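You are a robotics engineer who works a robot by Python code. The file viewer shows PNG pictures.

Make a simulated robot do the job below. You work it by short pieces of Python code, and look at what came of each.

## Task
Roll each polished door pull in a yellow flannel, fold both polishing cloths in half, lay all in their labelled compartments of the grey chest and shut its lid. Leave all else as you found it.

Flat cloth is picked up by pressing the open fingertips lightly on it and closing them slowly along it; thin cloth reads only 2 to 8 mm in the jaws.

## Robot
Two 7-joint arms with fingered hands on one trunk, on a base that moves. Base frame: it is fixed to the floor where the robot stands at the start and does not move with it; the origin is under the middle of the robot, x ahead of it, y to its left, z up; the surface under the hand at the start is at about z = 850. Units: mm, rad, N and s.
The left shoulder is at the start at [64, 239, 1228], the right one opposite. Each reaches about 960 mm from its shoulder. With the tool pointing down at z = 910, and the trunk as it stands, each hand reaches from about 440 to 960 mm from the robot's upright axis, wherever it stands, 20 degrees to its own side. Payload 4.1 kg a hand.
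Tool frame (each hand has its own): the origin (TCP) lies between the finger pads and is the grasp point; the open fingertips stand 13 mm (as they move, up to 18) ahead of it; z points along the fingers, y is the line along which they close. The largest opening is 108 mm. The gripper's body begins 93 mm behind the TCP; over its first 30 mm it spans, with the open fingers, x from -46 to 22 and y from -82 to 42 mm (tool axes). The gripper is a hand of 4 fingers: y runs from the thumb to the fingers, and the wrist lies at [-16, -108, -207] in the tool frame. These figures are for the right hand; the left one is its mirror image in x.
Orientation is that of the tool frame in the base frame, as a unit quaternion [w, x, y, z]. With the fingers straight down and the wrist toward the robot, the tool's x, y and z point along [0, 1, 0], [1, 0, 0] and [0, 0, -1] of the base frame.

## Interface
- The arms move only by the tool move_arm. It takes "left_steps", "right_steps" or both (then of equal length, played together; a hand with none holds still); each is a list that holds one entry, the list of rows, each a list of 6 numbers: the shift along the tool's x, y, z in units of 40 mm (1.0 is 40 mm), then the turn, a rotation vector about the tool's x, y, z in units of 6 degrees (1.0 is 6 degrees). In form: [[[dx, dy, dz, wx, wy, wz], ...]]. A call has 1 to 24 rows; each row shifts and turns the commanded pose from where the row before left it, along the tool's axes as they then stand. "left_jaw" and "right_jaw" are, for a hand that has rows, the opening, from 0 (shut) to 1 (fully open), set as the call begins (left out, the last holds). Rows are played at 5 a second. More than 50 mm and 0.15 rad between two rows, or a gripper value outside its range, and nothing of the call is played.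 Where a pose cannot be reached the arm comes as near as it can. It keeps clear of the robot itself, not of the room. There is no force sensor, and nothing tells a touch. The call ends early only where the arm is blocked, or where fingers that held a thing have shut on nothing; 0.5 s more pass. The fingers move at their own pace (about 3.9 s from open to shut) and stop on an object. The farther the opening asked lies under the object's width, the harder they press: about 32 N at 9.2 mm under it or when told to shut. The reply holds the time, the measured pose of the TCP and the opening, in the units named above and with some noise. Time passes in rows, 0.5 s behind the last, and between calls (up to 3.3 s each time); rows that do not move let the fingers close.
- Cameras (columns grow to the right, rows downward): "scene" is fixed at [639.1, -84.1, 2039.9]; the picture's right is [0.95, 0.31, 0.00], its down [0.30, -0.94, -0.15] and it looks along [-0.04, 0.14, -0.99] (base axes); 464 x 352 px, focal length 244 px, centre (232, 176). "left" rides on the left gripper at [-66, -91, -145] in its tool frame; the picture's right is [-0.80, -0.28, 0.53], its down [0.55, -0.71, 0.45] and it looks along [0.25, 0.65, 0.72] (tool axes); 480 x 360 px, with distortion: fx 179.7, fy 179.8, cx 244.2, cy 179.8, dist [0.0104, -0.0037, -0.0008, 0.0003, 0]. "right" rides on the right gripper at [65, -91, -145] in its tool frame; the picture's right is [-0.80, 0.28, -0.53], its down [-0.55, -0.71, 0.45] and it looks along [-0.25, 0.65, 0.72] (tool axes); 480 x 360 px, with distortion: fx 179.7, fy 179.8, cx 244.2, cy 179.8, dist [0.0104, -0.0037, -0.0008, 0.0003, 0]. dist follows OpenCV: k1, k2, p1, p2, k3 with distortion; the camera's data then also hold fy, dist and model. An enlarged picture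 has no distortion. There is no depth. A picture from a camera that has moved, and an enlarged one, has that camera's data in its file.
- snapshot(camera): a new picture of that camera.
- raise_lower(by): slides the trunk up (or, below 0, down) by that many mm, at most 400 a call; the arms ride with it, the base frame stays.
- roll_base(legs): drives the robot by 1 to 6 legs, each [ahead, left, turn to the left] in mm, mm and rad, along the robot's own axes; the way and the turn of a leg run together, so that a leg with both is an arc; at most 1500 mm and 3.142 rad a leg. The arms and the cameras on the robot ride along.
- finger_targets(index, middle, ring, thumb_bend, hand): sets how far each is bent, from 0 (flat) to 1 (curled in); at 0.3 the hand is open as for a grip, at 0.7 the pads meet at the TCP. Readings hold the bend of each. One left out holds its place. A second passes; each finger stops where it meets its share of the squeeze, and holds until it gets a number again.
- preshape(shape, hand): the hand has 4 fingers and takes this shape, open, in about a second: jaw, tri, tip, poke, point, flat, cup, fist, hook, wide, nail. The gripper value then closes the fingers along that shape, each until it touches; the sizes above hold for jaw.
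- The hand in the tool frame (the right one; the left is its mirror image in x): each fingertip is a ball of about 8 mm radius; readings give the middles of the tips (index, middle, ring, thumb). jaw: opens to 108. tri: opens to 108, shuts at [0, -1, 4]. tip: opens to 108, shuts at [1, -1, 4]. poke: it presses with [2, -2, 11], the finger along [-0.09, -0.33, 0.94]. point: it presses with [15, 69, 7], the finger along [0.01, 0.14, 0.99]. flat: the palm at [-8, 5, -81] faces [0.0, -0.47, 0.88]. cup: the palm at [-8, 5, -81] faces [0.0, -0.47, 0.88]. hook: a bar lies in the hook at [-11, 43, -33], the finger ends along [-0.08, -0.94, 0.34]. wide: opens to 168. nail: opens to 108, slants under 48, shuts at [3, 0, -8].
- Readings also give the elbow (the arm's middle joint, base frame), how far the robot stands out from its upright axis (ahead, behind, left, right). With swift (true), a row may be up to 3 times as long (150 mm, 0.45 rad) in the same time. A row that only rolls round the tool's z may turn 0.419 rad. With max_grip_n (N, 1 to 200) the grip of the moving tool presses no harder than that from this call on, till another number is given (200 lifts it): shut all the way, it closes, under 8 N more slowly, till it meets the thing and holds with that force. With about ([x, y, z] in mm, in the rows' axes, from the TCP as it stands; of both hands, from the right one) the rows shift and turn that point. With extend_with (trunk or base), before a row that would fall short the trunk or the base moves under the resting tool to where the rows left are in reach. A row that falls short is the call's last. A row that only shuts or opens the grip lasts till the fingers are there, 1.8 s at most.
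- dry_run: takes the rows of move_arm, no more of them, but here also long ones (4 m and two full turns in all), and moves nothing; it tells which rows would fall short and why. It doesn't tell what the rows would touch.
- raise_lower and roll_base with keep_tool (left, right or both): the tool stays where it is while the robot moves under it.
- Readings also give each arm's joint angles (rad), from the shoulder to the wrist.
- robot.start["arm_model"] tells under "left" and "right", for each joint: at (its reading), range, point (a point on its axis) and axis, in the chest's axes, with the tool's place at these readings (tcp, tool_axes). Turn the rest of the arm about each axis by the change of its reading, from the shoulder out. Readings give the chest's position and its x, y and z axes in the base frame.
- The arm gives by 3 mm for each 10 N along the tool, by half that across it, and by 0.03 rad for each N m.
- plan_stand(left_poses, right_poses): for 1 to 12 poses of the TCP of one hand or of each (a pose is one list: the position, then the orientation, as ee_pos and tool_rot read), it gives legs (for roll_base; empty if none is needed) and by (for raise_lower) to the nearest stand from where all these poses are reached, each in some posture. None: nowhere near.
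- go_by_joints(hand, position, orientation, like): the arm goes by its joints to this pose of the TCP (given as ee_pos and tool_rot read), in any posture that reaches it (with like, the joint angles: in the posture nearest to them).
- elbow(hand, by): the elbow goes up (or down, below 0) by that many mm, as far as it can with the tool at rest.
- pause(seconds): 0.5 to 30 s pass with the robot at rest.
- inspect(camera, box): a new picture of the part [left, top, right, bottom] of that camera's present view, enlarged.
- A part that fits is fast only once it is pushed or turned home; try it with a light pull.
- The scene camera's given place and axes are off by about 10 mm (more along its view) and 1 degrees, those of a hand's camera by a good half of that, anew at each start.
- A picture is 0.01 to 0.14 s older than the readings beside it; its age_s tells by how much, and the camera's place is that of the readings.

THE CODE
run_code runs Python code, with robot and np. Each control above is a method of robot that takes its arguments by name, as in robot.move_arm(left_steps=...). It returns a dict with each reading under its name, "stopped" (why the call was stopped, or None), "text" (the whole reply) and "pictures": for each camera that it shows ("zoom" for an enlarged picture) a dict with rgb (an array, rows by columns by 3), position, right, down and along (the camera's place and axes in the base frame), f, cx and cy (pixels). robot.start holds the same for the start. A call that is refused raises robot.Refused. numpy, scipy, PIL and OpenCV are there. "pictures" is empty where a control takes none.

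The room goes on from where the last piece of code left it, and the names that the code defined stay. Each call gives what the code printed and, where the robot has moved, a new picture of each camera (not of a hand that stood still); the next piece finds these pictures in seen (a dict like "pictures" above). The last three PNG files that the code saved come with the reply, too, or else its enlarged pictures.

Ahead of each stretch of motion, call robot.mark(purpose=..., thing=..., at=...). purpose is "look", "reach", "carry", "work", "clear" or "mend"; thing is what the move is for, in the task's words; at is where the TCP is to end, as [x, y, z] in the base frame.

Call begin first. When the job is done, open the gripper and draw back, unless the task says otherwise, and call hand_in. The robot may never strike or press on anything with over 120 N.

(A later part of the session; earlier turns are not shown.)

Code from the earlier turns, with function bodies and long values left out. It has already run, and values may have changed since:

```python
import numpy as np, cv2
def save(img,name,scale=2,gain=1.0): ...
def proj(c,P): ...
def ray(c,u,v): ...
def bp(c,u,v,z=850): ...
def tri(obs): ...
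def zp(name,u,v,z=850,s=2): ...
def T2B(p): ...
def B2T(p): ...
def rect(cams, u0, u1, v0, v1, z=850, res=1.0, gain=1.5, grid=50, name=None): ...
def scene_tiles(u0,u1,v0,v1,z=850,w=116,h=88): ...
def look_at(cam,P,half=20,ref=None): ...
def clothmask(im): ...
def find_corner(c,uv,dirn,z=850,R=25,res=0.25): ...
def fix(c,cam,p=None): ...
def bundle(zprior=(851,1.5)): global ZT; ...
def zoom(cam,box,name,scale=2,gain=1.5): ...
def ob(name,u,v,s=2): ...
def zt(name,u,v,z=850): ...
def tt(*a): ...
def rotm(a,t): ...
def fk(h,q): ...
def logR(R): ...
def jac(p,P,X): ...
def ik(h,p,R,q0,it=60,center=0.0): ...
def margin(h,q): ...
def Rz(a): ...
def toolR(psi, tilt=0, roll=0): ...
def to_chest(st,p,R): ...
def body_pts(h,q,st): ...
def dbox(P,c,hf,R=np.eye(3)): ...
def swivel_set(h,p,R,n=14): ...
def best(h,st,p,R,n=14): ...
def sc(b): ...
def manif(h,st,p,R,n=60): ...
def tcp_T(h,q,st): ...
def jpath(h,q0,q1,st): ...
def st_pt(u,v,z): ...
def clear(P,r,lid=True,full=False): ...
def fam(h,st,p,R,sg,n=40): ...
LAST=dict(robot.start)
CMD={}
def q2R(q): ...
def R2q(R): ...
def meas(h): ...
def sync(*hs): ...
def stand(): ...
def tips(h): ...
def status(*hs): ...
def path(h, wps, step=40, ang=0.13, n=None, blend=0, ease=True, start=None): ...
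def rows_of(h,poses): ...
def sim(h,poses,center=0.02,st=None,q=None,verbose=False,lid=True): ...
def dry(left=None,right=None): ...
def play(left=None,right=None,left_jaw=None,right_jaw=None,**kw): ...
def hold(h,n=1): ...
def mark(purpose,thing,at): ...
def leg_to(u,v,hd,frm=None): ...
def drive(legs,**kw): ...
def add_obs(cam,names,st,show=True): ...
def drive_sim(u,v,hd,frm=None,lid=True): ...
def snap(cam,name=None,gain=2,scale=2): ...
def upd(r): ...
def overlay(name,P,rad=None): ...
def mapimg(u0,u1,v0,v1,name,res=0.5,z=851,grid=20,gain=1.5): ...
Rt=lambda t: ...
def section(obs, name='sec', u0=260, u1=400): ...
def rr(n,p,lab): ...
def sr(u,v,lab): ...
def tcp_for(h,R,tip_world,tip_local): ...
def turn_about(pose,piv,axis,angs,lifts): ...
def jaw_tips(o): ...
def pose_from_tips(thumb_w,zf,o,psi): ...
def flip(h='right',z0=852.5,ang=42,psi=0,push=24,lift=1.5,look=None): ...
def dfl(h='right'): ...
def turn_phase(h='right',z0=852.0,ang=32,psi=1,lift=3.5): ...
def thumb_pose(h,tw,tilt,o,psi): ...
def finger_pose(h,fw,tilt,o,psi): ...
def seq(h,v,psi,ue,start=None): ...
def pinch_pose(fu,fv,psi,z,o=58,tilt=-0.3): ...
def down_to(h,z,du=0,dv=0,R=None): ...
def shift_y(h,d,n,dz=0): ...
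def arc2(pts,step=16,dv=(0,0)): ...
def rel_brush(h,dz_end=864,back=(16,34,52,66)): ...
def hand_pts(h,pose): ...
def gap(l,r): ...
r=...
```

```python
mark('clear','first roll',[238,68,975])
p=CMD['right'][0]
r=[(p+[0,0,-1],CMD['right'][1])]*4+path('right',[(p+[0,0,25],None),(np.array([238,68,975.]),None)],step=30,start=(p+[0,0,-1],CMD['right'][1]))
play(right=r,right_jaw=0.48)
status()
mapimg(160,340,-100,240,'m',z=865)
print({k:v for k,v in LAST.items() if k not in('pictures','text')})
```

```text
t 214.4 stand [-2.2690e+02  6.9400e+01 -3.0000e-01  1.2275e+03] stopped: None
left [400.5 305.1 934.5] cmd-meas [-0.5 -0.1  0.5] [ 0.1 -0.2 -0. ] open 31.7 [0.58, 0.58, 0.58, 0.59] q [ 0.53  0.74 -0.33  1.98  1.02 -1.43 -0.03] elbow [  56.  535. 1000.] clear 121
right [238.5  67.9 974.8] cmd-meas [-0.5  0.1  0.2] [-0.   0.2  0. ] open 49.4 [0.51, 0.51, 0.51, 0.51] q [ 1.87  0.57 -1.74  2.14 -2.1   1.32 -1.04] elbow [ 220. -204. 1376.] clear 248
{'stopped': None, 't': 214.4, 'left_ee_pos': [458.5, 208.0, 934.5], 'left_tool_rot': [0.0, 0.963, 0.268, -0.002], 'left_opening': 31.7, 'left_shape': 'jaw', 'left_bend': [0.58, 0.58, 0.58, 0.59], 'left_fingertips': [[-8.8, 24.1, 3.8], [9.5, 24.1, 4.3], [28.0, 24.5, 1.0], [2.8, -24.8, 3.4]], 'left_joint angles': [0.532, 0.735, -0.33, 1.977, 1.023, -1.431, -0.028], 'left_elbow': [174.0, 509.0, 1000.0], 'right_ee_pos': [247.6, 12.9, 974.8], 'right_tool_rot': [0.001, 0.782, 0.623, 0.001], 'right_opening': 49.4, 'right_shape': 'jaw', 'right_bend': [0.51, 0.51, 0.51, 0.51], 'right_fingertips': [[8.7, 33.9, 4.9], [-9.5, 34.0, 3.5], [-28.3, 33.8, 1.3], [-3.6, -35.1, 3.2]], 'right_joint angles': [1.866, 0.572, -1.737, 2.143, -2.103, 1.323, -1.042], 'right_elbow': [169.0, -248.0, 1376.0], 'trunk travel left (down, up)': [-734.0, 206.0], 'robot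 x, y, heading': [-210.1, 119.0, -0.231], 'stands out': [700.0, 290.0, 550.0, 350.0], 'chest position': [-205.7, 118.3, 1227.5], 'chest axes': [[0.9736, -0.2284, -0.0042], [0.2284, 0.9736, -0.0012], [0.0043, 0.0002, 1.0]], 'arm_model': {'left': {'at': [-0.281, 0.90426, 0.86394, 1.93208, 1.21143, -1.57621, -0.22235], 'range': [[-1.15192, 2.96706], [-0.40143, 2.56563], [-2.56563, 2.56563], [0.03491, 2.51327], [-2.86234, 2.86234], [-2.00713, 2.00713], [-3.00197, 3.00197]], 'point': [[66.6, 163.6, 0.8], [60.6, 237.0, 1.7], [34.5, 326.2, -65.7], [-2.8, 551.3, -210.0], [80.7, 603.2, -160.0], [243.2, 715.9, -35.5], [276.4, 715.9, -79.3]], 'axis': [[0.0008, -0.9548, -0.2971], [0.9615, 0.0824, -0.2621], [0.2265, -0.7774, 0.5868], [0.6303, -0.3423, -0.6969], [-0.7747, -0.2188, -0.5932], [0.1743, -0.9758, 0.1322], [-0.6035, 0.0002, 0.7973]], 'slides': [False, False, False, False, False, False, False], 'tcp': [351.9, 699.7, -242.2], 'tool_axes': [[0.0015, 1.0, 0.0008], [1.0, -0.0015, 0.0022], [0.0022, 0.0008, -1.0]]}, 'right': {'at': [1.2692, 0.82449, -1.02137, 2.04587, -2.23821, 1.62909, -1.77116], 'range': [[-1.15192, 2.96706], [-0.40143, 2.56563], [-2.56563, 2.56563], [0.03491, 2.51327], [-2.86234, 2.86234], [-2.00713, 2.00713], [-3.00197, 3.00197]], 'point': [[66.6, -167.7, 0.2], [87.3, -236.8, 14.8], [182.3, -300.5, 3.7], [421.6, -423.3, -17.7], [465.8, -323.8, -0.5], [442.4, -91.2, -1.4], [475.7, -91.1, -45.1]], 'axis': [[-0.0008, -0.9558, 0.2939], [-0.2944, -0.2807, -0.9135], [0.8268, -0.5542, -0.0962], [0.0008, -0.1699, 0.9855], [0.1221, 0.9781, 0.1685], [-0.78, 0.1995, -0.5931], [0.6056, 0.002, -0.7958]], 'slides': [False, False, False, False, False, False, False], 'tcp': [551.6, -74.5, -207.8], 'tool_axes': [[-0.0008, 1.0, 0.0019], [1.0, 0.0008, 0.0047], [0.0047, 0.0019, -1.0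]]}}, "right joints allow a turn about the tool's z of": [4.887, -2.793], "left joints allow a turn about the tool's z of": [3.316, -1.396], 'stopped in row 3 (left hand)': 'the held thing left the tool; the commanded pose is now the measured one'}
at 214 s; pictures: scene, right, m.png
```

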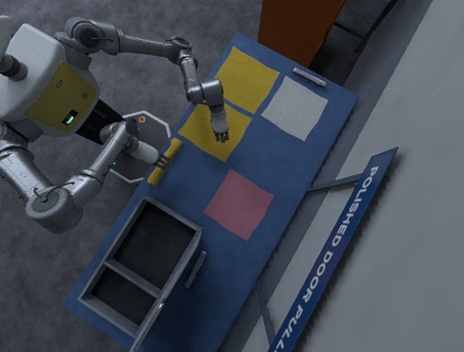

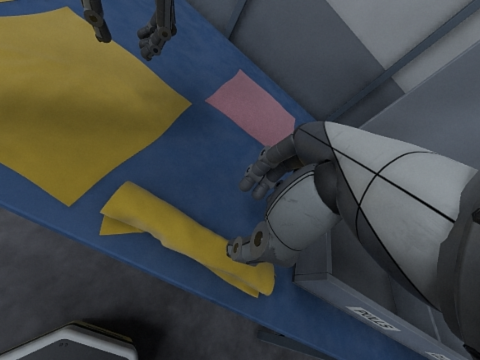

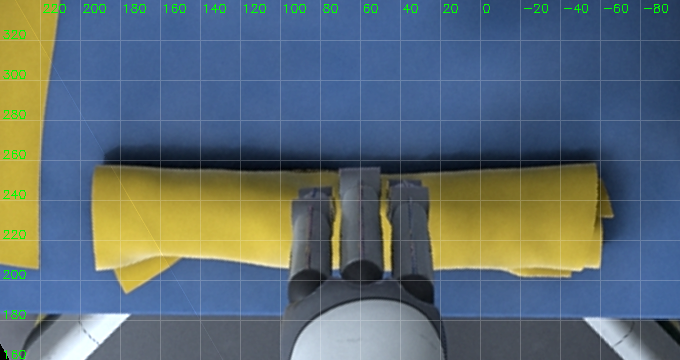

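```python
zoom('scene',[0,20,232,196],'S1',gain=2.2)
zoom('scene',[120,200,260,306],'S2',gain=2.2)
mapimg(540,760,-440,-140,'m',z=873)
```

```text
at 214 s; pictures: S1.png, S2.png, m.png
```

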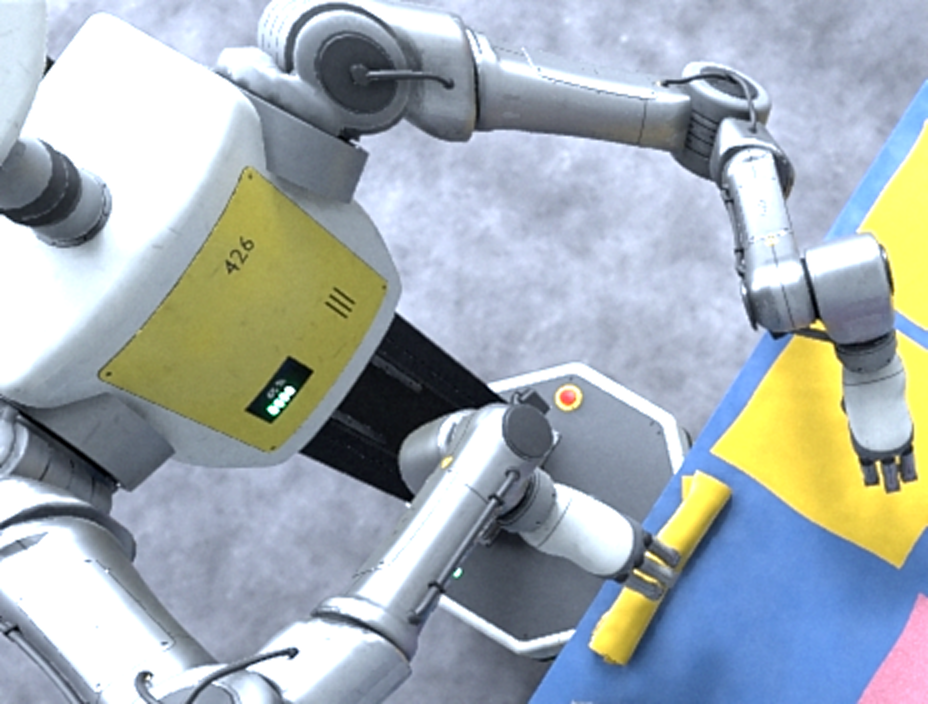

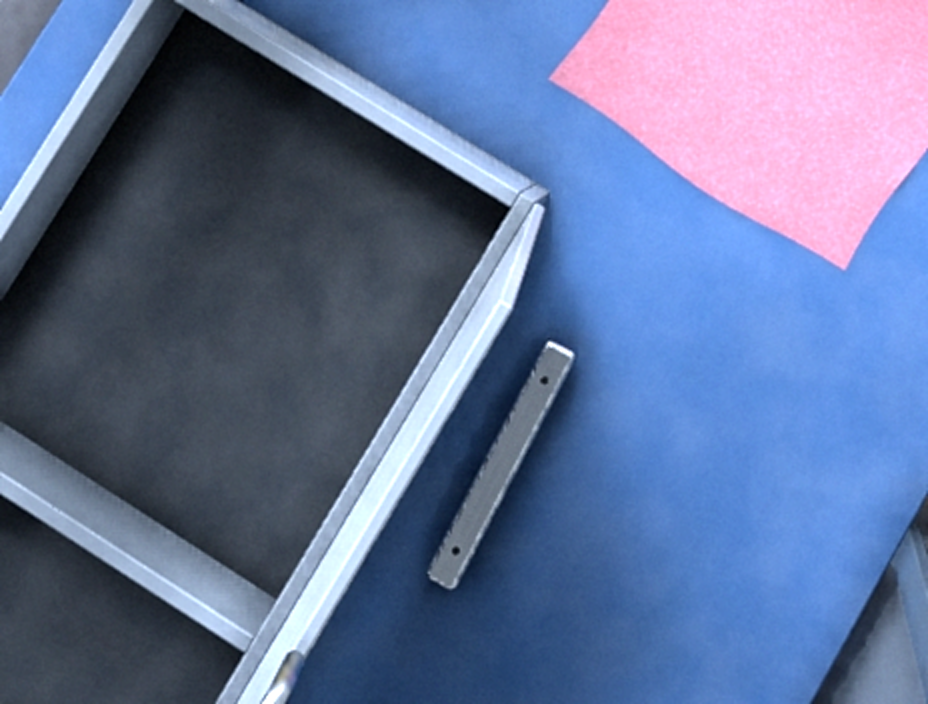

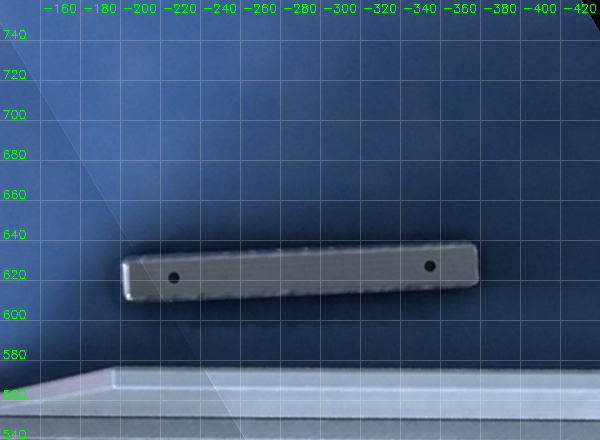

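```python
from scipy.optimize import least_squares
st=stand()
def symfit(pl,pr):
    def f(x):
        a,w,z=x; out=[]
        for s,pp in((1,pl),(-1,pr)):
            P=np.array([st[0],st[1],0])+Rz(st[2])@[a,s*w,0]+[0,0,z]
            out+=list(zt('S1',pp[0],pp[1],z)[:2]-P[:2])
        return out
    best_=None
    for z in np.arange(100,1500,5.):
        A=zt('S1',*pl,z); B=zt('S1',*pr,z)
        a=Rz(st[2]).T@(A-[st[0],st[1],0]); b=Rz(st[2]).T@(B-[st[0],st[1],0])
        e=abs(a[1]+b[1])
        if best_ is None or e<best_[0]: best_=(e,a.round(),b.round())
    return best_
for nm,a,b in [('plate top',(248,168),(101,377)),('plate bottom',(386,287),(268,451)),('torso bottom',(400,305),(300,455))]:
    print(nm,symfit(a,b))
for z in (1000,950,900,850,700,500,300,200):
    print(z,[ (Rz(st[2]).T@(zt('S1',*p,z)-[st[0],st[1],0]))[:2].round().tolist() for p in [(397,313),(300,455),(495,388),(410,498),(690,440),(545,655)]])
GA=np.array([626,-288,867.]); RA=toolR(183,-5,8)
for s in [(70,-140,np.radians(-39),1227),(40,-140,np.radians(-39),1227),(70,-140,np.radians(-39),1300),(70,-60,np.radians(-45),1227)]:
    print(s); manif('left',s,GA,RA,n=50)
```

```text
plate top (np.float64(0.018311822882438378), array([ 179.,   97., 1340.]), array([ 181.,  -97., 1340.]))
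plate bottom (np.float64(0.003637901248382036), array([ 39., 116., 970.]), array([  33., -116.,  970.]))
torso bottom (np.float64(0.022260310687968854), array([ 194.,   87., 1140.]), array([ 196.,  -87., 1140.]))
1000 [[91.0, 93.0], [91.0, -98.0], [236.0, 75.0], [225.0, -77.0], [456.0, 135.0], [449.0, -146.0]]
950 [[53.0, 98.0], [53.0, -102.0], [205.0, 80.0], [193.0, -80.0], [436.0, 142.0], [428.0, -152.0]]
900 [[15.0, 103.0], [15.0, -107.0], [174.0, 84.0], [162.0, -83.0], [416.0, 149.0], [408.0, -158.0]]
850 [[-23.0, 108.0], [-23.0, -111.0], [144.0, 88.0], [131.0, -86.0], [396.0, 156.0], [388.0, -165.0]]
700 [[-136.0, 123.0], [-136.0, -123.0], [52.0, 101.0], [37.0, -95.0], [336.0, 177.0], [326.0, -184.0]]
500 [[-287.0, 144.0], [-287.0, -140.0], [-71.0, 118.0], [-88.0, -108.0], [256.0, 206.0], [245.0, -210.0]]
300 [[-438.0, 164.0], [-438.0, -156.0], [-194.0, 135.0], [-213.0, -120.0], [176.0, 234.0], [163.0, -236.0]]
200 [[-513.0, 174.0], [-513.0, -165.0], [-255.0, 144.0], [-276.0, -126.0], [136.0, 249.0], [122.0, -248.0]]
(70, -140, np.float64(-0.6806784082777885), 1227)
  elbow z 1294 clear   41 marg 0.24 [ 1.53  1.02 -1.94  1.64  2.63 -1.03 -2.14]
  elbow z 1248 clear   52 marg 0.47 [ 1.32  1.08 -1.63  1.69  2.4  -1.13 -1.96]
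  elbow z 1189 clear   60 marg 0.67 [ 1.08  1.08 -1.26  1.71  2.19 -1.28 -1.81]
  elbow z 1058 clear   45 marg 0.33 [ 0.67  0.87 -0.61  1.73  1.86 -1.68 -1.61]
  elbow z  981 clear   10 marg 0.01 [ 0.54  0.62 -0.27  1.73  1.64 -2.   -1.56]
  elbow z 1172 clear  -39 marg 0.01 [ 1.54 -0.24  2.1   1.32 -1.43 -2.    2.99]
  elbow z 1248 clear  -48 marg 0.01 [ 1.73 -0.07  2.56  1.32 -1.76 -1.71  2.99]
  elbow z 1321 clear   32 marg 0.01 [ 1.68  0.91 -2.56  1.53 -0.01  0.99  0.37]
  elbow z 1248 clear   55 marg 0.58 [ 1.37  1.06 -1.99  1.43 -0.51  1.12  0.73]
  elbow z 1203 clear   69 marg 0.78 [ 1.18  1.07 -1.66  1.4  -0.73  1.23  0.88]
  elbow z 1145 clear   66 marg 0.61 [ 0.96  1.03 -1.27  1.36 -0.97  1.4   1.01]
  elbow z 1084 clear   64 marg 0.41 [ 0.77  0.92 -0.88  1.33 -1.21  1.59  1.1 ]
  elbow z  986 clear   37 marg 0.01 [ 0.57  0.62 -0.27  1.31 -1.68  2.    1.15]
  elbow z 1175 clear  -40 marg 0.01 [ 1.56 -0.27  2.13  1.75  1.53  2.   -0.59]
  elbow z 1272 clear  -42 marg 0.01 [ 1.79 -0.04  2.56  1.73  1.29  1.64 -0.53]
(40, -140, np.float64(-0.6806784082777885), 1227)
  elbow z 1265 clear   26 marg 0.34 [ 1.41  1.04 -1.76  1.55  2.52 -1.16 -2.1 ]
  elbow z 1174 clear   42 marg 0.63 [ 1.04  1.05 -1.18  1.6   2.17 -1.38 -1.85]
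  elbow z 1109 clear   38 marg 0.43 [ 0.82  0.96 -0.83  1.62  1.98 -1.57 -1.74]
  elbow z  997 clear   -1 marg 0.01 [ 0.6   0.65 -0.29  1.62  1.65 -2.   -1.63]
  elbow z 1228 clear   48 marg 0.68 [ 1.3   1.04 -1.88  1.31 -0.56  1.23  0.73]
  elbow z 1171 clear   69 marg 0.63 [ 1.07  1.03 -1.45  1.26 -0.84  1.38  0.89]
  elbow z 1122 clear   66 marg 0.48 [ 0.9   0.97 -1.11  1.23 -1.06  1.53  0.98]
  elbow z 1044 clear   51 marg 0.20 [ 0.7   0.79 -0.58  1.2  -1.43  1.81  1.07]
  elbow z 1175 clear  -39 marg 0.01 [ 1.54 -0.19  2.12  1.63  1.53  2.   -0.54]
  elbow z 1271 clear  -39 marg 0.01 [ 1.76  0.03  2.56  1.61  1.25  1.64 -0.48]
(70, -140, np.float64(-0.6806784082777885), 1300)
  elbow z 1302 clear   42 marg 0.34 [ 1.35  0.95 -1.85  1.54  2.52 -1.01 -2.15]
  elbow z 1194 clear   50 marg 0.70 [ 0.9   0.97 -1.15  1.61  2.04 -1.31 -1.85]
  elbow z 1126 clear   39 marg 0.47 [ 0.69  0.86 -0.79  1.62  1.83 -1.54 -1.76]
  elbow z 1034 clear   -3 marg 0.09 [ 0.5   0.58 -0.34  1.61  1.52 -1.92 -1.72]
  elbow z 1337 clear   46 marg 0.01 [ 1.54  0.82 -2.56  1.42  0.06  0.95  0.28]
  elbow z 1244 clear   56 marg 0.78 [ 1.14  0.97 -1.78  1.28 -0.66  1.15  0.74]
  elbow z 1193 clear   69 marg 0.70 [ 0.94  0.95 -1.4   1.24 -0.93  1.3   0.88]
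  elbow z 1150 clear   67 marg 0.56 [ 0.79  0.89 -1.09  1.21 -1.15  1.45  0.95]
  elbow z 1084 clear   55 marg 0.30 [ 0.61  0.73 -0.63  1.19 -1.49  1.71  1.01]
  elbow z 1025 clear   12 marg 0.01 [ 0.51  0.5  -0.17  1.19 -1.9   2.    0.98]
  elbow z 1181 clear  -38 marg 0.01 [ 1.36 -0.29  2.04  1.63  1.72  2.   -0.52]
  elbow z 1286 clear  -46 marg 0.01 [ 1.64 -0.06  2.56  1.61  1.39  1.6  -0.52]
(70, -60, np.float64(-0.7853981633974483), 1227)
  elbow z 1304 clear   41 marg 0.08 [ 1.59  0.95 -2.05  1.52  2.79 -1.   -2.19]
  elbow z 1229 clear   64 marg 0.50 [ 1.26  1.06 -1.52  1.61  2.36 -1.14 -1.87]
  elbow z 1106 clear   63 marg 0.52 [ 0.82  0.95 -0.83  1.65  1.97 -1.48 -1.63]
  elbow z 1037 clear   49 marg 0.28 [ 0.66  0.79 -0.5   1.65  1.77 -1.72 -1.56]
  elbow z 1314 clear   42 marg 0.01 [ 1.66  0.89 -2.56  1.46  0.08  0.99  0.4 ]
  elbow z 1259 clear   64 marg 0.45 [ 1.43  1.01 -2.11  1.38 -0.34  1.07  0.7 ]
  elbow z 1212 clear   69 marg 0.80 [ 1.24  1.04 -1.76  1.33 -0.61  1.17  0.87]
  elbow z 1171 clear   66 marg 0.72 [ 1.08  1.02 -1.46  1.3  -0.81  1.28  0.99]
  elbow z 1124 clear   65 marg 0.58 [ 0.91  0.97 -1.14  1.27 -1.03  1.43  1.08]
  elbow z 1058 clear   64 marg 0.35 [ 0.73  0.83 -0.71  1.23 -1.33  1.65  1.17]
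  elbow z  983 clear   42 marg 0.01 [ 0.6   0.56 -0.18  1.23 -1.77  2.    1.18]
  elbow z 1177 clear  -36 marg 0.01 [ 1.56 -0.23  2.15  1.66  1.61  2.   -0.43]
at 214 s; pictures: none, as the robot has not moved
```

```python
GA=np.array([625,-276,867.])
def swivel_scan(h,st,p,R,q0):
    pc,Rc=to_chest(st,p,R); q,e=ik(h,pc,Rc,q0,it=60); out=[]
    if e>3e-3: return out
    for sg in(1,-1):
        qq=q.copy(); prev=None
        for k in range(10):
            pp,RR,P,X=fk(h,qq); J=jac(pp,P,X); nvec=np.linalg.svd(J)[2][-1]
            if prev is None: nvec*=sg*np.sign(nvec[2])
            elif nvec@prev<0: nvec=-nvec
            prev=nvec; qq,e=ik(h,pc,Rc,qq+0.25*nvec,it=15)
            if e>3e-3: break
            out.append((clear(*body_pts(h,qq,st)),margin(h,qq).min(),fk(h,qq)[2][3][2]+st[3],qq.copy()))
    return out
res=[]
for su in(0,25,50):
  for sv in(-160,-100,-40,20):
    for hd in(-30,-40,-50,-60):
      for roll in (8,16):
        s=(su,sv,np.radians(hd),1227); o=swivel_scan('left',s,GA,toolR(183,-5,roll),[1.08,1.08,-1.26,1.71,2.19,-1.28,-1.81])
        o=[x for x in o if x[1]>0.3]
        if o:
            b=max(o,key=lambda x:x[0]); res.append((round(b[0]),su,sv,hd,roll,round(b[1],2),round(b[2]),b[3].round(2)))
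for su in(0,25,50):
    for r_ in sorted([x for x in res if x[1]==su],key=lambda x:-x[0])[:6]: print(r_)
```

```text
(49, 0, 20, -60, 16, np.float64(0.61), 1176, array([ 0.81,  1.26, -0.97,  1.48,  2.25, -1.27, -1.96]))
(48, 0, -40, -60, 16, np.float64(0.55), 1199, array([ 0.72,  1.39, -0.97,  1.6 ,  2.31, -1.23, -2.03]))
(43, 0, -40, -50, 16, np.float64(0.66), 1161, array([ 0.88,  1.14, -0.99,  1.49,  2.19, -1.34, -1.96]))
(42, 0, -100, -60, 16, np.float64(0.62), 1183, array([ 0.39,  1.44, -0.61,  1.7 ,  2.24, -1.3 , -2.02]))
(42, 0, -40, -60, 8, np.float64(0.6), 1170, array([ 0.68,  1.3 , -0.83,  1.56,  2.18, -1.4 , -1.86]))
(42, 0, 20, -50, 16, np.float64(0.49), 1199, array([ 1.16,  1.04, -1.35,  1.31,  2.38, -1.25, -2.06]))
(60, 25, 20, -60, 16, np.float64(0.44), 1226, array([ 1.03,  1.32, -1.33,  1.56,  2.42, -1.1 , -2.04]))
(58, 25, -40, -60, 16, np.float64(0.41), 1244, array([ 0.97,  1.45, -1.34,  1.68,  2.45, -1.07, -2.1 ]))
(57, 25, 20, -60, 8, np.float64(0.65), 1178, array([ 0.87,  1.23, -1.03,  1.52,  2.21, -1.32, -1.81]))
(55, 25, -40, -50, 16, np.float64(0.49), 1215, array([ 1.1 ,  1.2 , -1.35,  1.57,  2.37, -1.15, -2.03]))
(55, 25, -40, -60, 8, np.float64(0.67), 1174, array([ 0.66,  1.32, -0.84,  1.66,  2.18, -1.34, -1.8 ]))
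(54, 25, 20, -50, 16, np.float64(0.5), 1202, array([ 1.15,  1.06, -1.35,  1.42,  2.36, -1.18, -2.  ]))
(69, 50, 20, -60, 16, np.float64(0.37), 1249, array([ 1.15,  1.34, -1.52,  1.64,  2.49, -0.99, -2.05]))
(68, 50, -40, -60, 16, np.float64(0.36), 1265, array([ 1.11,  1.47, -1.53,  1.76,  2.5 , -0.97, -2.11]))
(68, 50, 20, -60, 8, np.float64(0.66), 1181, array([ 0.86,  1.24, -1.03,  1.61,  2.2 , -1.26, -1.75]))
(67, 50, -40, -60, 8, np.float64(0.62), 1202, array([ 0.78,  1.38, -1.03,  1.74,  2.24, -1.21, -1.81]))
(65, 50, -40, -50, 16, np.float64(0.41), 1242, array([ 1.21,  1.22, -1.53,  1.65,  2.45, -1.03, -2.05]))
(64, 50, 20, -50, 16, np.float64(0.52), 1205, array([ 1.15,  1.08, -1.36,  1.52,  2.34, -1.12, -1.94]))
at 214 s; pictures: none, as the robot has not moved
```

```python
print('table foot',zt('R',540,665,20),zt('R',590,665,40),zt('R',700,718,20))
SA=(40,-20,np.radians(-55),1227)
GA=np.array([628,-278,867.]); RA=toolR(182.5,-7,10)
o=swivel_scan('left',SA,GA,RA,[0.9,1.24,-1.1,1.61,2.2,-1.26,-1.8]); o=[x for x in o if x[1]>0.45]; b=max(o,key=lambda x:x[0]); qg=b[3]; print(b)
back=path('left',[(np.array([632,-235,884.]),RA),(np.array([660,-150,915.]),toolR(186,-7,10)),(np.array([685,-50,945.]),toolR(195,-5,8))],start=(GA,RA),step=30)
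qpre=sim('left',back,st=SA,q=qg,center=0,verbose=True)
ppre,Rpre=tcp_T('left',qpre,stand())[:2]; print(ppre.round(), 'now q',np.round(LAST['left_joint angles'],2))
q0=np.array(LAST['left_joint angles'])
for t in np.linspace(0,1,6):
    q=q0+(qpre-q0)*t; print(tcp_T('left',q,stand())[0].round(),round(clear(*body_pts('left',q,stand()))))
sv=LAST['left_joint angles']; LAST['left_joint angles']=list(qpre); drive_sim(40,-20,-55); LAST['left_joint angles']=sv
print(leg_to(40,-20,-55))
```

```text
table foot [ 221.6 -675.5   20. ] [ 266.2 -835.2   40. ] [  261.5 -1345.9    20. ]
(np.float64(63.991843959070394), np.float64(0.5447006401668752), np.float64(1122.004406902768), array([ 0.69662214,  1.11223359, -0.72572149,  1.58161803,  2.06217845,
       -1.46242936, -1.74322145]))
[ 629. -265.  872.] [ 0.68  1.15 -0.71  1.61  2.08 -1.46 -1.75] ez 1128 clr 61 0.0
[ 632. -240.  882.] [ 0.64  1.21 -0.69  1.67  2.11 -1.46 -1.76] ez 1140 clr 58 0.0
[ 639. -215.  891.] [ 0.6   1.28 -0.66  1.7   2.15 -1.45 -1.78] ez 1154 clr 52 0.0
[ 647. -190.  900.] [ 0.55  1.34 -0.64  1.72  2.19 -1.45 -1.8 ] ez 1169 clr 52 0.0
[ 655. -165.  909.] [ 0.51  1.4  -0.61  1.73  2.23 -1.44 -1.83] ez 1185 clr 61 0.0
[ 662. -140.  918.] [ 0.46  1.47 -0.59  1.75  2.27 -1.43 -1.86] ez 1203 clr 77 0.0
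[ 669. -114.  926.] [ 0.4   1.54 -0.56  1.76  2.32 -1.4  -1.88] ez 1224 clr 100 0.0
[675. -89. 933.] [ 0.34  1.62 -0.55  1.77  2.37 -1.38 -1.92] ez 1246 clr 105 0.0
[682. -63. 941.] [ 0.28  1.69 -0.53  1.77  2.42 -1.35 -1.96] ez 1271 clr 95 0.0
[685. -50. 945.] [ 0.25  1.73 -0.53  1.77  2.45 -1.34 -1.99] ez 1284 clr 91 0.0
left sim rows 10 err 0.0 min clear 52.0 min margin 0.41 q end [ 0.25  1.73 -0.53  1.77  2.45 -1.34 -1.99]
[170. 578. 946.] now q [ 0.53  0.74 -0.33  1.98  1.02 -1.43 -0.03]
[399. 305. 940.] 121
[352. 378. 899.] 163
[300. 447. 881.] 162
[247. 504. 883.] 161
[202. 548. 906.] 177
[170. 578. 946.] 205
[205, 248, [170.0, 578.0], [237.0, 67.0]]
[200, 202, [318.0, 497.0], [286.0, -18.0]]
[200, 178, [448.0, 389.0], [318.0, -110.0]]
[191, 177, [554.0, 259.0], [333.0, -207.0]]
[113, 177, [634.0, 111.0], [329.0, -305.0]]
[90, 177, [685.0, -50.0], [306.0, -400.0]]
[292.679288982267, 48.93623840205194, -0.9540785621041498]
at 214 s; pictures: none, as the robot has not moved
```

```python
l=path('left',[(ppre+[0,0,5],Rpre)],step=42,ang=0.135)
q1=sim('left',l,center=0); print(len(l),fk('left',q1)[2][3][2]+1227)
mark('reach','second door pull, behind the lid',ppre)
play(left=l,left_jaw=0.36)
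status()
drive_sim(40,-20,-55)
```

```text
left sim rows 10 err 0.0 min clear 132.0 min margin 0.15 q end [-0.03  1.19  0.29  1.81  2.03 -1.86 -1.6 ]
10 1093.6070471330688
t 216.9 stand [-2.2810e+02  7.0700e+01 -3.0000e-01  1.2274e+03] stopped: None
left [170.9 578.7 950.3] cmd-meas [-0.6 -0.2  0.2] [ 0.3 -0.2 -0.1] open 37.8 [0.55, 0.56, 0.56, 0.56] q [-0.07  1.32  0.21  1.81  2.11 -1.72 -1.66] elbow [-143.  679. 1136.] clear 215
right [238.1  67.8 974.9] cmd-meas [-0.1  0.2  0.1] [0. 0. 0.] open 49.4 [0.51, 0.51, 0.51, 0.51] q [ 1.86  0.58 -1.74  2.14 -2.1   1.32 -1.04] elbow [ 220. -206. 1376.] clear 247
[215, 247, [170.0, 578.0], [236.0, 67.0]]
[209, 201, [317.0, 496.0], [286.0, -18.0]]
[203, 178, [447.0, 388.0], [318.0, -111.0]]
[193, 176, [553.0, 258.0], [333.0, -208.0]]
[114, 176, [633.0, 109.0], [328.0, -306.0]]
[83, 176, [684.0, -51.0], [305.0, -401.0]]
at 217 s; pictures: scene, left
```

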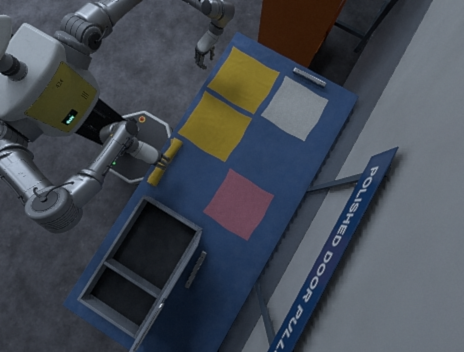

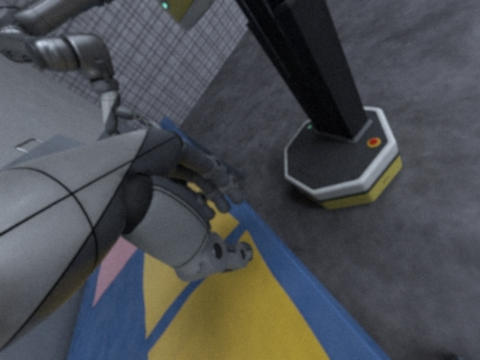

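```python
snap('left','L',gain=2); zoom('scene',[0,20,232,196],'S1',gain=2.2)
st=stand(); toR=lambda P:(Rz(st[2]).T@(np.array(P)-[st[0],st[1],0])).round()
P,e=tt(('L',748,285),('S1',568,397)); print('button',toR(P),e)
for px in [(702,278),(628,256),(735,245),(570,345),(655,392)]: print(px,toR(zt('L',*px,P[2])))
for z in (1100,1050,1000,950,900): print(z,toR(zt('L',378,58,z)),toR(zt('L',415,15,z)))
```

```text
button [-85. 193. 260.] [0.5 0.5]
(702, 278) [-74.  89. 260.]
(628, 256) [ -86. -160.  260.]
(735, 245) [-177.  104.  260.]
(570, 345) [ 235. -126.  260.]
(655, 392) [228. 179. 260.]
1100 [ 612. 1441. 1100.] [ 624. 1249. 1100.]
1050 [ 180.  121. 1050.] [ 172.  242. 1050.]
1000 [ -252. -1199.  1000.] [-281. -766. 1000.]
950 [ -684. -2519.   950.] [ -733. -1773.   950.]
900 [-1116. -3839.   900.] [-1186. -2781.   900.]
at 217 s; pictures: L.png, S1.png
```

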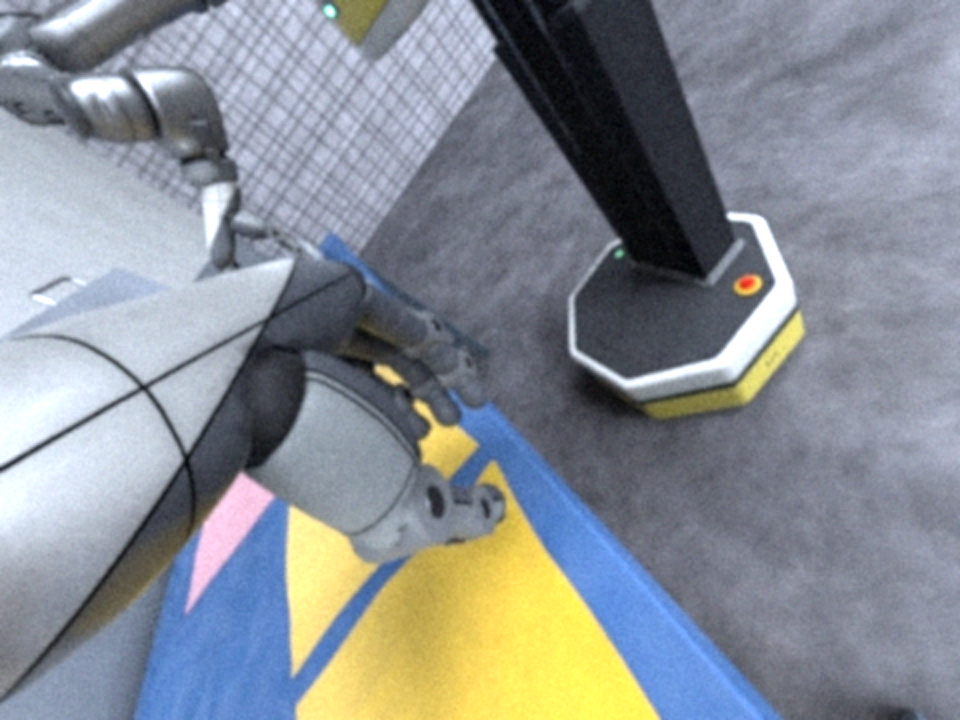

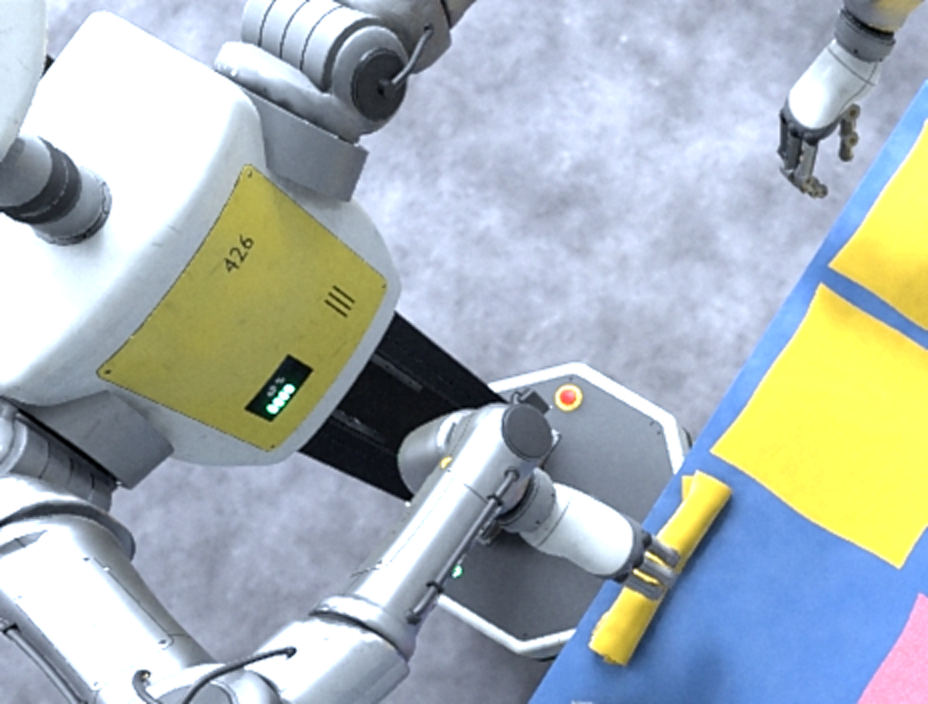

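```python
s2=drive_sim(55,-20,-55)
mark('reach','second door pull, behind the lid',[699,-51,950])
drive([leg_to(55,-20,-55)])
status()
snap('left','L',gain=2)
```

```text
[215, 247, [170.0, 578.0], [236.0, 67.0]]
[209, 201, [320.0, 498.0], [289.0, -17.0]]
[203, 178, [453.0, 390.0], [324.0, -109.0]]
[184, 176, [562.0, 260.0], [342.0, -206.0]]
[104, 176, [646.0, 111.0], [340.0, -305.0]]
[76, 176, [699.0, -51.0], [320.0, -401.0]]
t 219.8 stand [  55.7  -22.7  -55.5 1227.4] stopped: None
left [700.5 -59.8 950.9] cmd-meas [0. 0. 0.] [0. 0. 0.] open 37.8 [0.55, 0.56, 0.56, 0.56] q [-0.07  1.32  0.21  1.82  2.11 -1.72 -1.65] elbow [ 604.  254. 1137.] clear 76
right [ 319.6 -406.4  976. ] cmd-meas [0. 0. 0.] [0. 0. 0.] open 49.4 [0.51, 0.51, 0.51, 0.51] q [ 1.87  0.57 -1.74  2.14 -2.1   1.32 -1.04] elbow [  86. -549. 1376.] clear 177
at 220 s; pictures: scene, right, left, L.png
```

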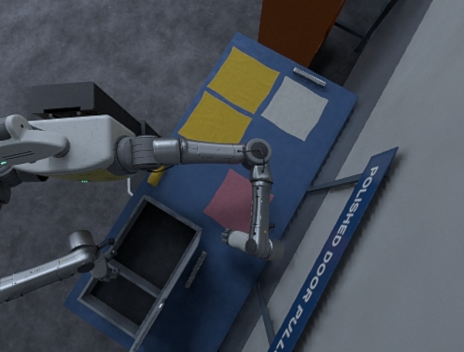

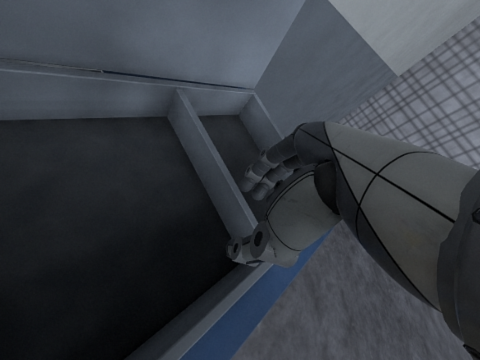

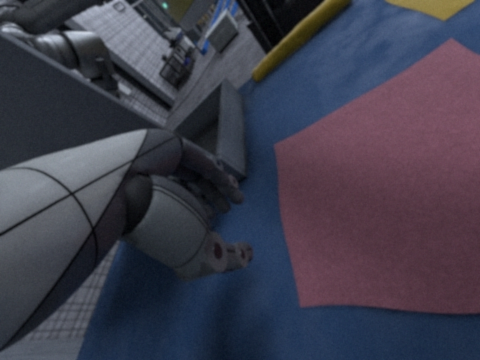

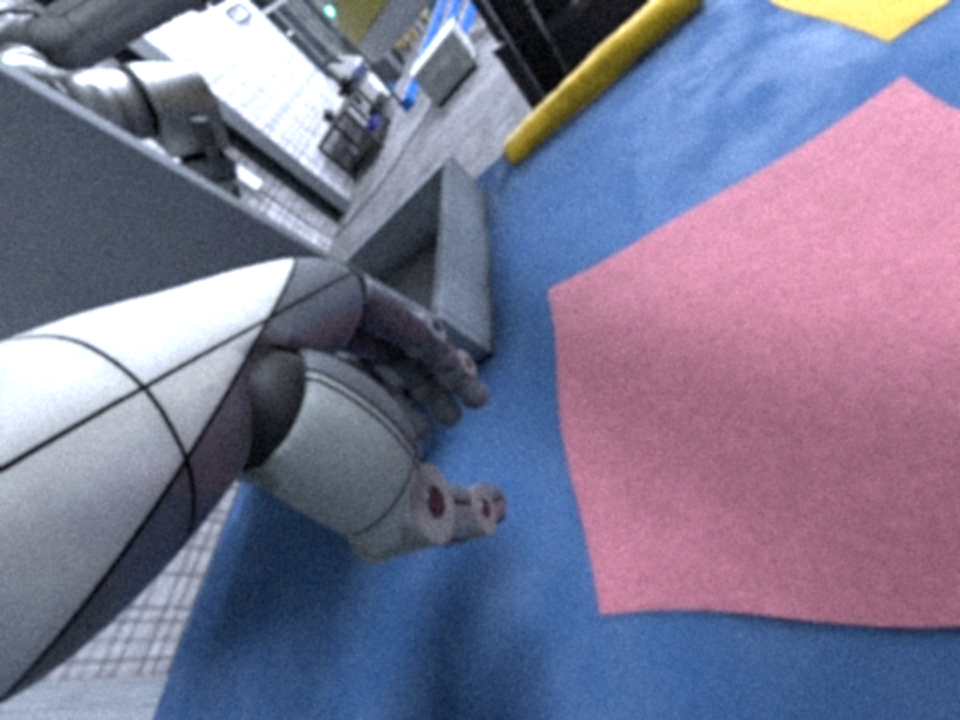

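```python
GA=np.array([628,-278,867.]); RA=toolR(182.5,-7,10)
w1=path('left',[(np.array([665,-150,912.]),toolR(186,-7,10)),(np.array([640,-215,893.]),RA)],step=30,blend=0.5)
w2=path('left',[(np.array([631,-250,880.]),RA),(GA,RA)],step=15,start=w1[-1])
q=sim('left',w1+w2,center=0,verbose=True)
dry(left=w1+w2)
snap('right','R',gain=2.5)
```

```text
[696. -73. 945.] [-0.02  1.29  0.15  1.8   2.1  -1.73 -1.66] ez 1129 clr 86 0.0
[686. -98. 934.] [ 0.06  1.25  0.08  1.81  2.07 -1.72 -1.65] ez 1115 clr 100 0.0
[ 675. -123.  923.] [ 0.14  1.21  0.01  1.81  2.04 -1.73 -1.65] ez 1100 clr 87 0.0
[ 665. -149.  913.] [ 0.2   1.16 -0.06  1.8   2.01 -1.73 -1.65] ez 1086 clr 67 0.0
[ 655. -175.  905.] [ 0.27  1.11 -0.12  1.79  1.97 -1.73 -1.63] ez 1074 clr 53 0.0
[ 645. -202.  897.] [ 0.33  1.06 -0.17  1.78  1.94 -1.73 -1.62] ez 1064 clr 48 0.0
[ 640. -215.  893.] [ 0.36  1.04 -0.2   1.77  1.92 -1.73 -1.61] ez 1059 clr 50 0.0
[ 638. -221.  891.] [ 0.37  1.02 -0.21  1.76  1.91 -1.73 -1.61] ez 1056 clr 51 0.0
[ 635. -234.  886.] [ 0.4   1.   -0.23  1.75  1.89 -1.72 -1.6 ] ez 1051 clr 54 0.0
[ 632. -247.  881.] [ 0.42  0.98 -0.26  1.73  1.87 -1.72 -1.59] ez 1047 clr 58 0.0
[ 630. -259.  876.] [ 0.45  0.95 -0.28  1.7   1.85 -1.72 -1.6 ] ez 1043 clr 59 0.0
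[ 629. -272.  870.] [ 0.47  0.92 -0.3   1.68  1.83 -1.71 -1.6 ] ez 1039 clr 59 0.0
[ 628. -278.  867.] [ 0.48  0.91 -0.31  1.66  1.82 -1.71 -1.6 ] ez 1037 clr 59 0.0
left sim rows 13 err 0.0 min clear 48.0 min margin 0.27 q end [ 0.48  0.91 -0.31  1.66  1.82 -1.71 -1.6 ]
every row is in reach
left fingertips at the last pose, as now bent (base frame): [[525.0, -399.0, 864.0], [522.0, -417.0, 867.0], [520.0, -435.0, 874.0], [576.0, -420.0, 860.0]]
at 220 s; pictures: scene, R.png
```

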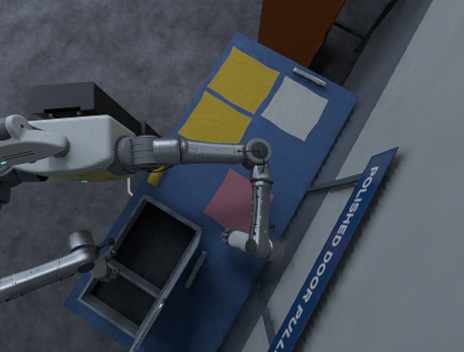

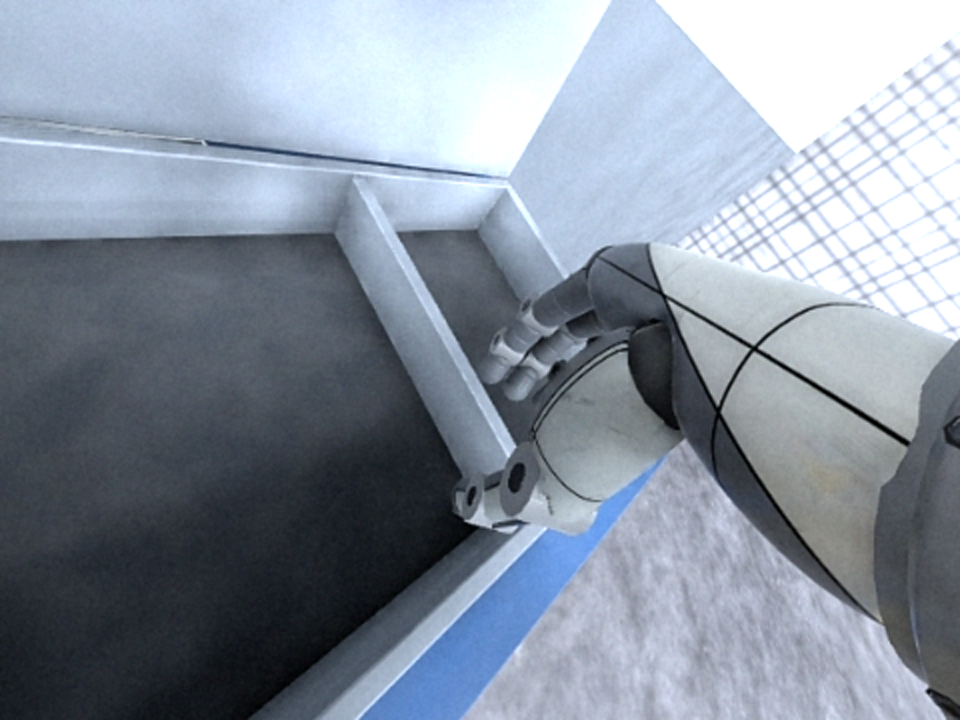

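```python
mark('reach','second door pull',GA)
play(left=w1)
status('left')
snap('left','L',gain=2.5)
zoom('scene',[160,200,280,290],'S2',gain=2.2)
Pb=[[621.5,-227,873.5],[627,-355,873.5],[610.5,-203,873.5],[631.5,-202,873.5]]
overlay('L',Pb); overlay('S2',list(tips('left')))
```

```text
t 221.7 stand [  56.2  -24.8  -55.4 1227.4] stopped: None
left [ 640.2 -216.3  892.2] cmd-meas [-0.2  1.3  0.8] [-0.2 -0.1 -0.1] open 37.8 [0.55, 0.56, 0.56, 0.56] q [ 0.36  1.03 -0.19  1.78  1.92 -1.74 -1.6 ] elbow [ 627.  123. 1056.] clear 52
at 222 s; pictures: scene, left, L.png, S2.png
```

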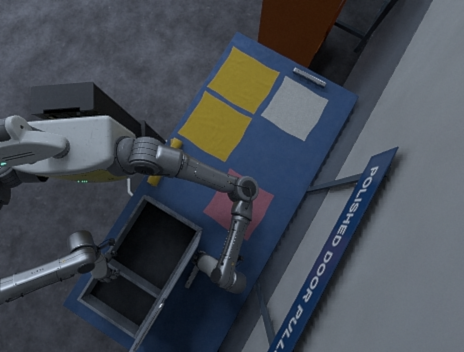

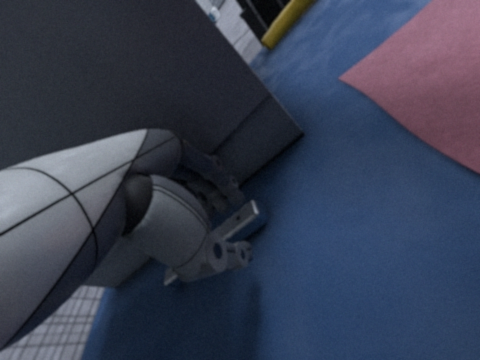

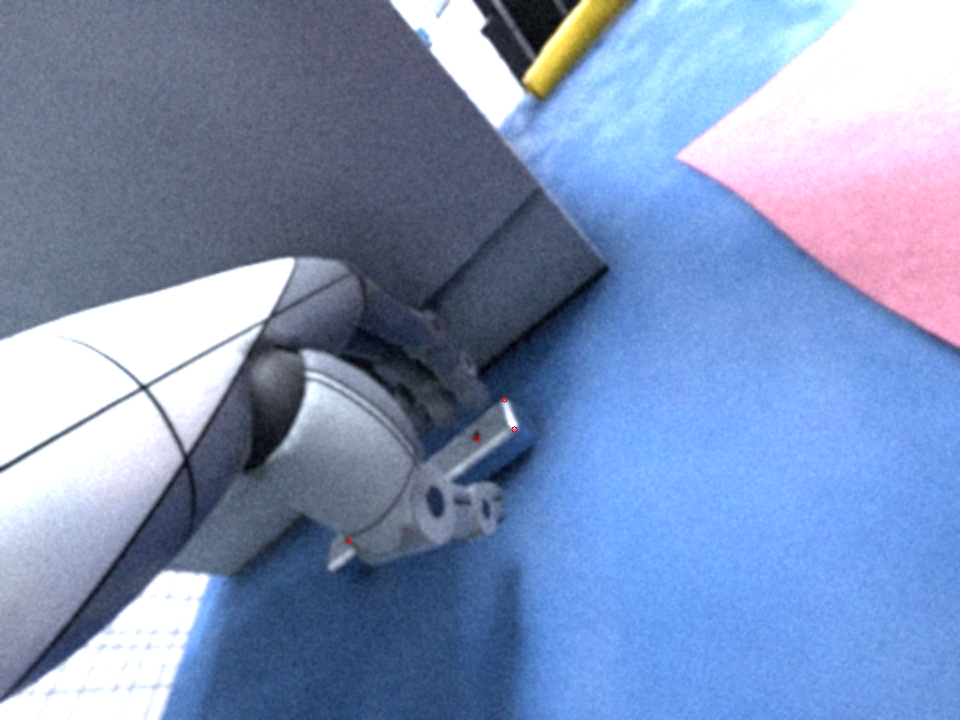

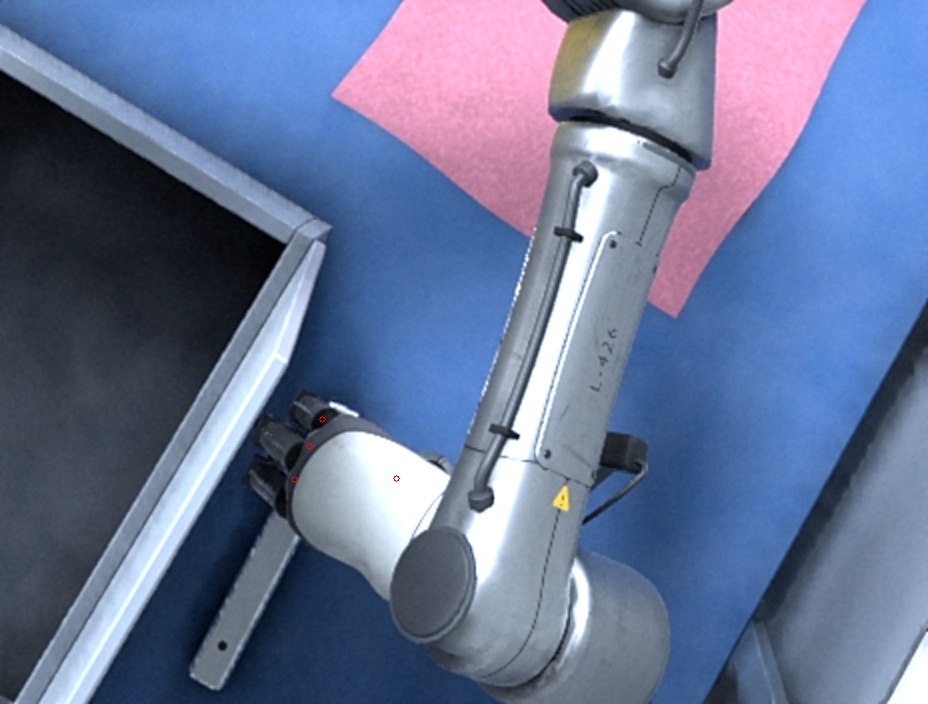

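```python
print('back wall foot',zt('L',607,268,850.5),zt('L',480,368,850.5),'hinge',zt('L',541,187,923),zt('L',430,300,923))
print('lid edge',tt(('L',541,187),('S2',328,230)))
for z in (925,935): print('knuckle',zt('S2',250,437,z),zt('S2',243,480,z),zt('S2',290,410,z))
print(tips('left').round(1))
```

```text
back wall foot [ 551.8 -119.6  850.5] [ 547.1 -231.1  850.5] hinge [ 559.6 -119.1  923. ] [ 559.4 -202.7  923. ]
lid edge (array([ 560. , -114.7,  922.4]), array([4.5, 4.5]))
knuckle [ 582.  -231.5  925. ] [ 590.9 -253.7  925. ] [ 594.  -207.1  925. ]
knuckle [ 582.5 -228.9  935. ] [ 591.4 -251.   935. ] [ 594.4 -204.8  935. ]
[[ 611.9 -210.   890.4]
 [ 613.4 -226.6  893.6]
 [ 615.4 -244.9  900.3]
 [ 666.7 -217.4  887. ]]
at 222 s; pictures: none, as the robot has not moved
```

```python
GA=np.array([626.5,-279,867.5])
w2=path('left',[(np.array([632,-240,889.]),RA),(np.array([628,-264,877.]),RA),(GA,RA)],step=14,blend=0.3)
play(left=w2)
print(dfl('left'),tips('left').round(1).tolist())
play(left=hold('left',5),left_jaw=0.155,max_grip_n=20)
print(LAST['left_opening'],dfl('left'),tips('left').round(1).tolist())
snap('left','L',gain=2.5)
zoom('left',[160,150,300,300],'Lz',gain=3.5)
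```

```text
[ 0.2 -0.9 -0.9] [[598.4, -273.5, 864.8], [599.9, -290.1, 868.0], [602.0, -308.4, 874.8], [653.2, -280.9, 861.4]]
21.0 [ 0.4 -0.9 -1.3] [[609.5, -273.4, 863.2], [609.7, -289.8, 865.8], [609.3, -308.5, 874.0], [644.6, -279.9, 861.6]]
at 226 s; pictures: scene, left, L.png, Lz.png
```

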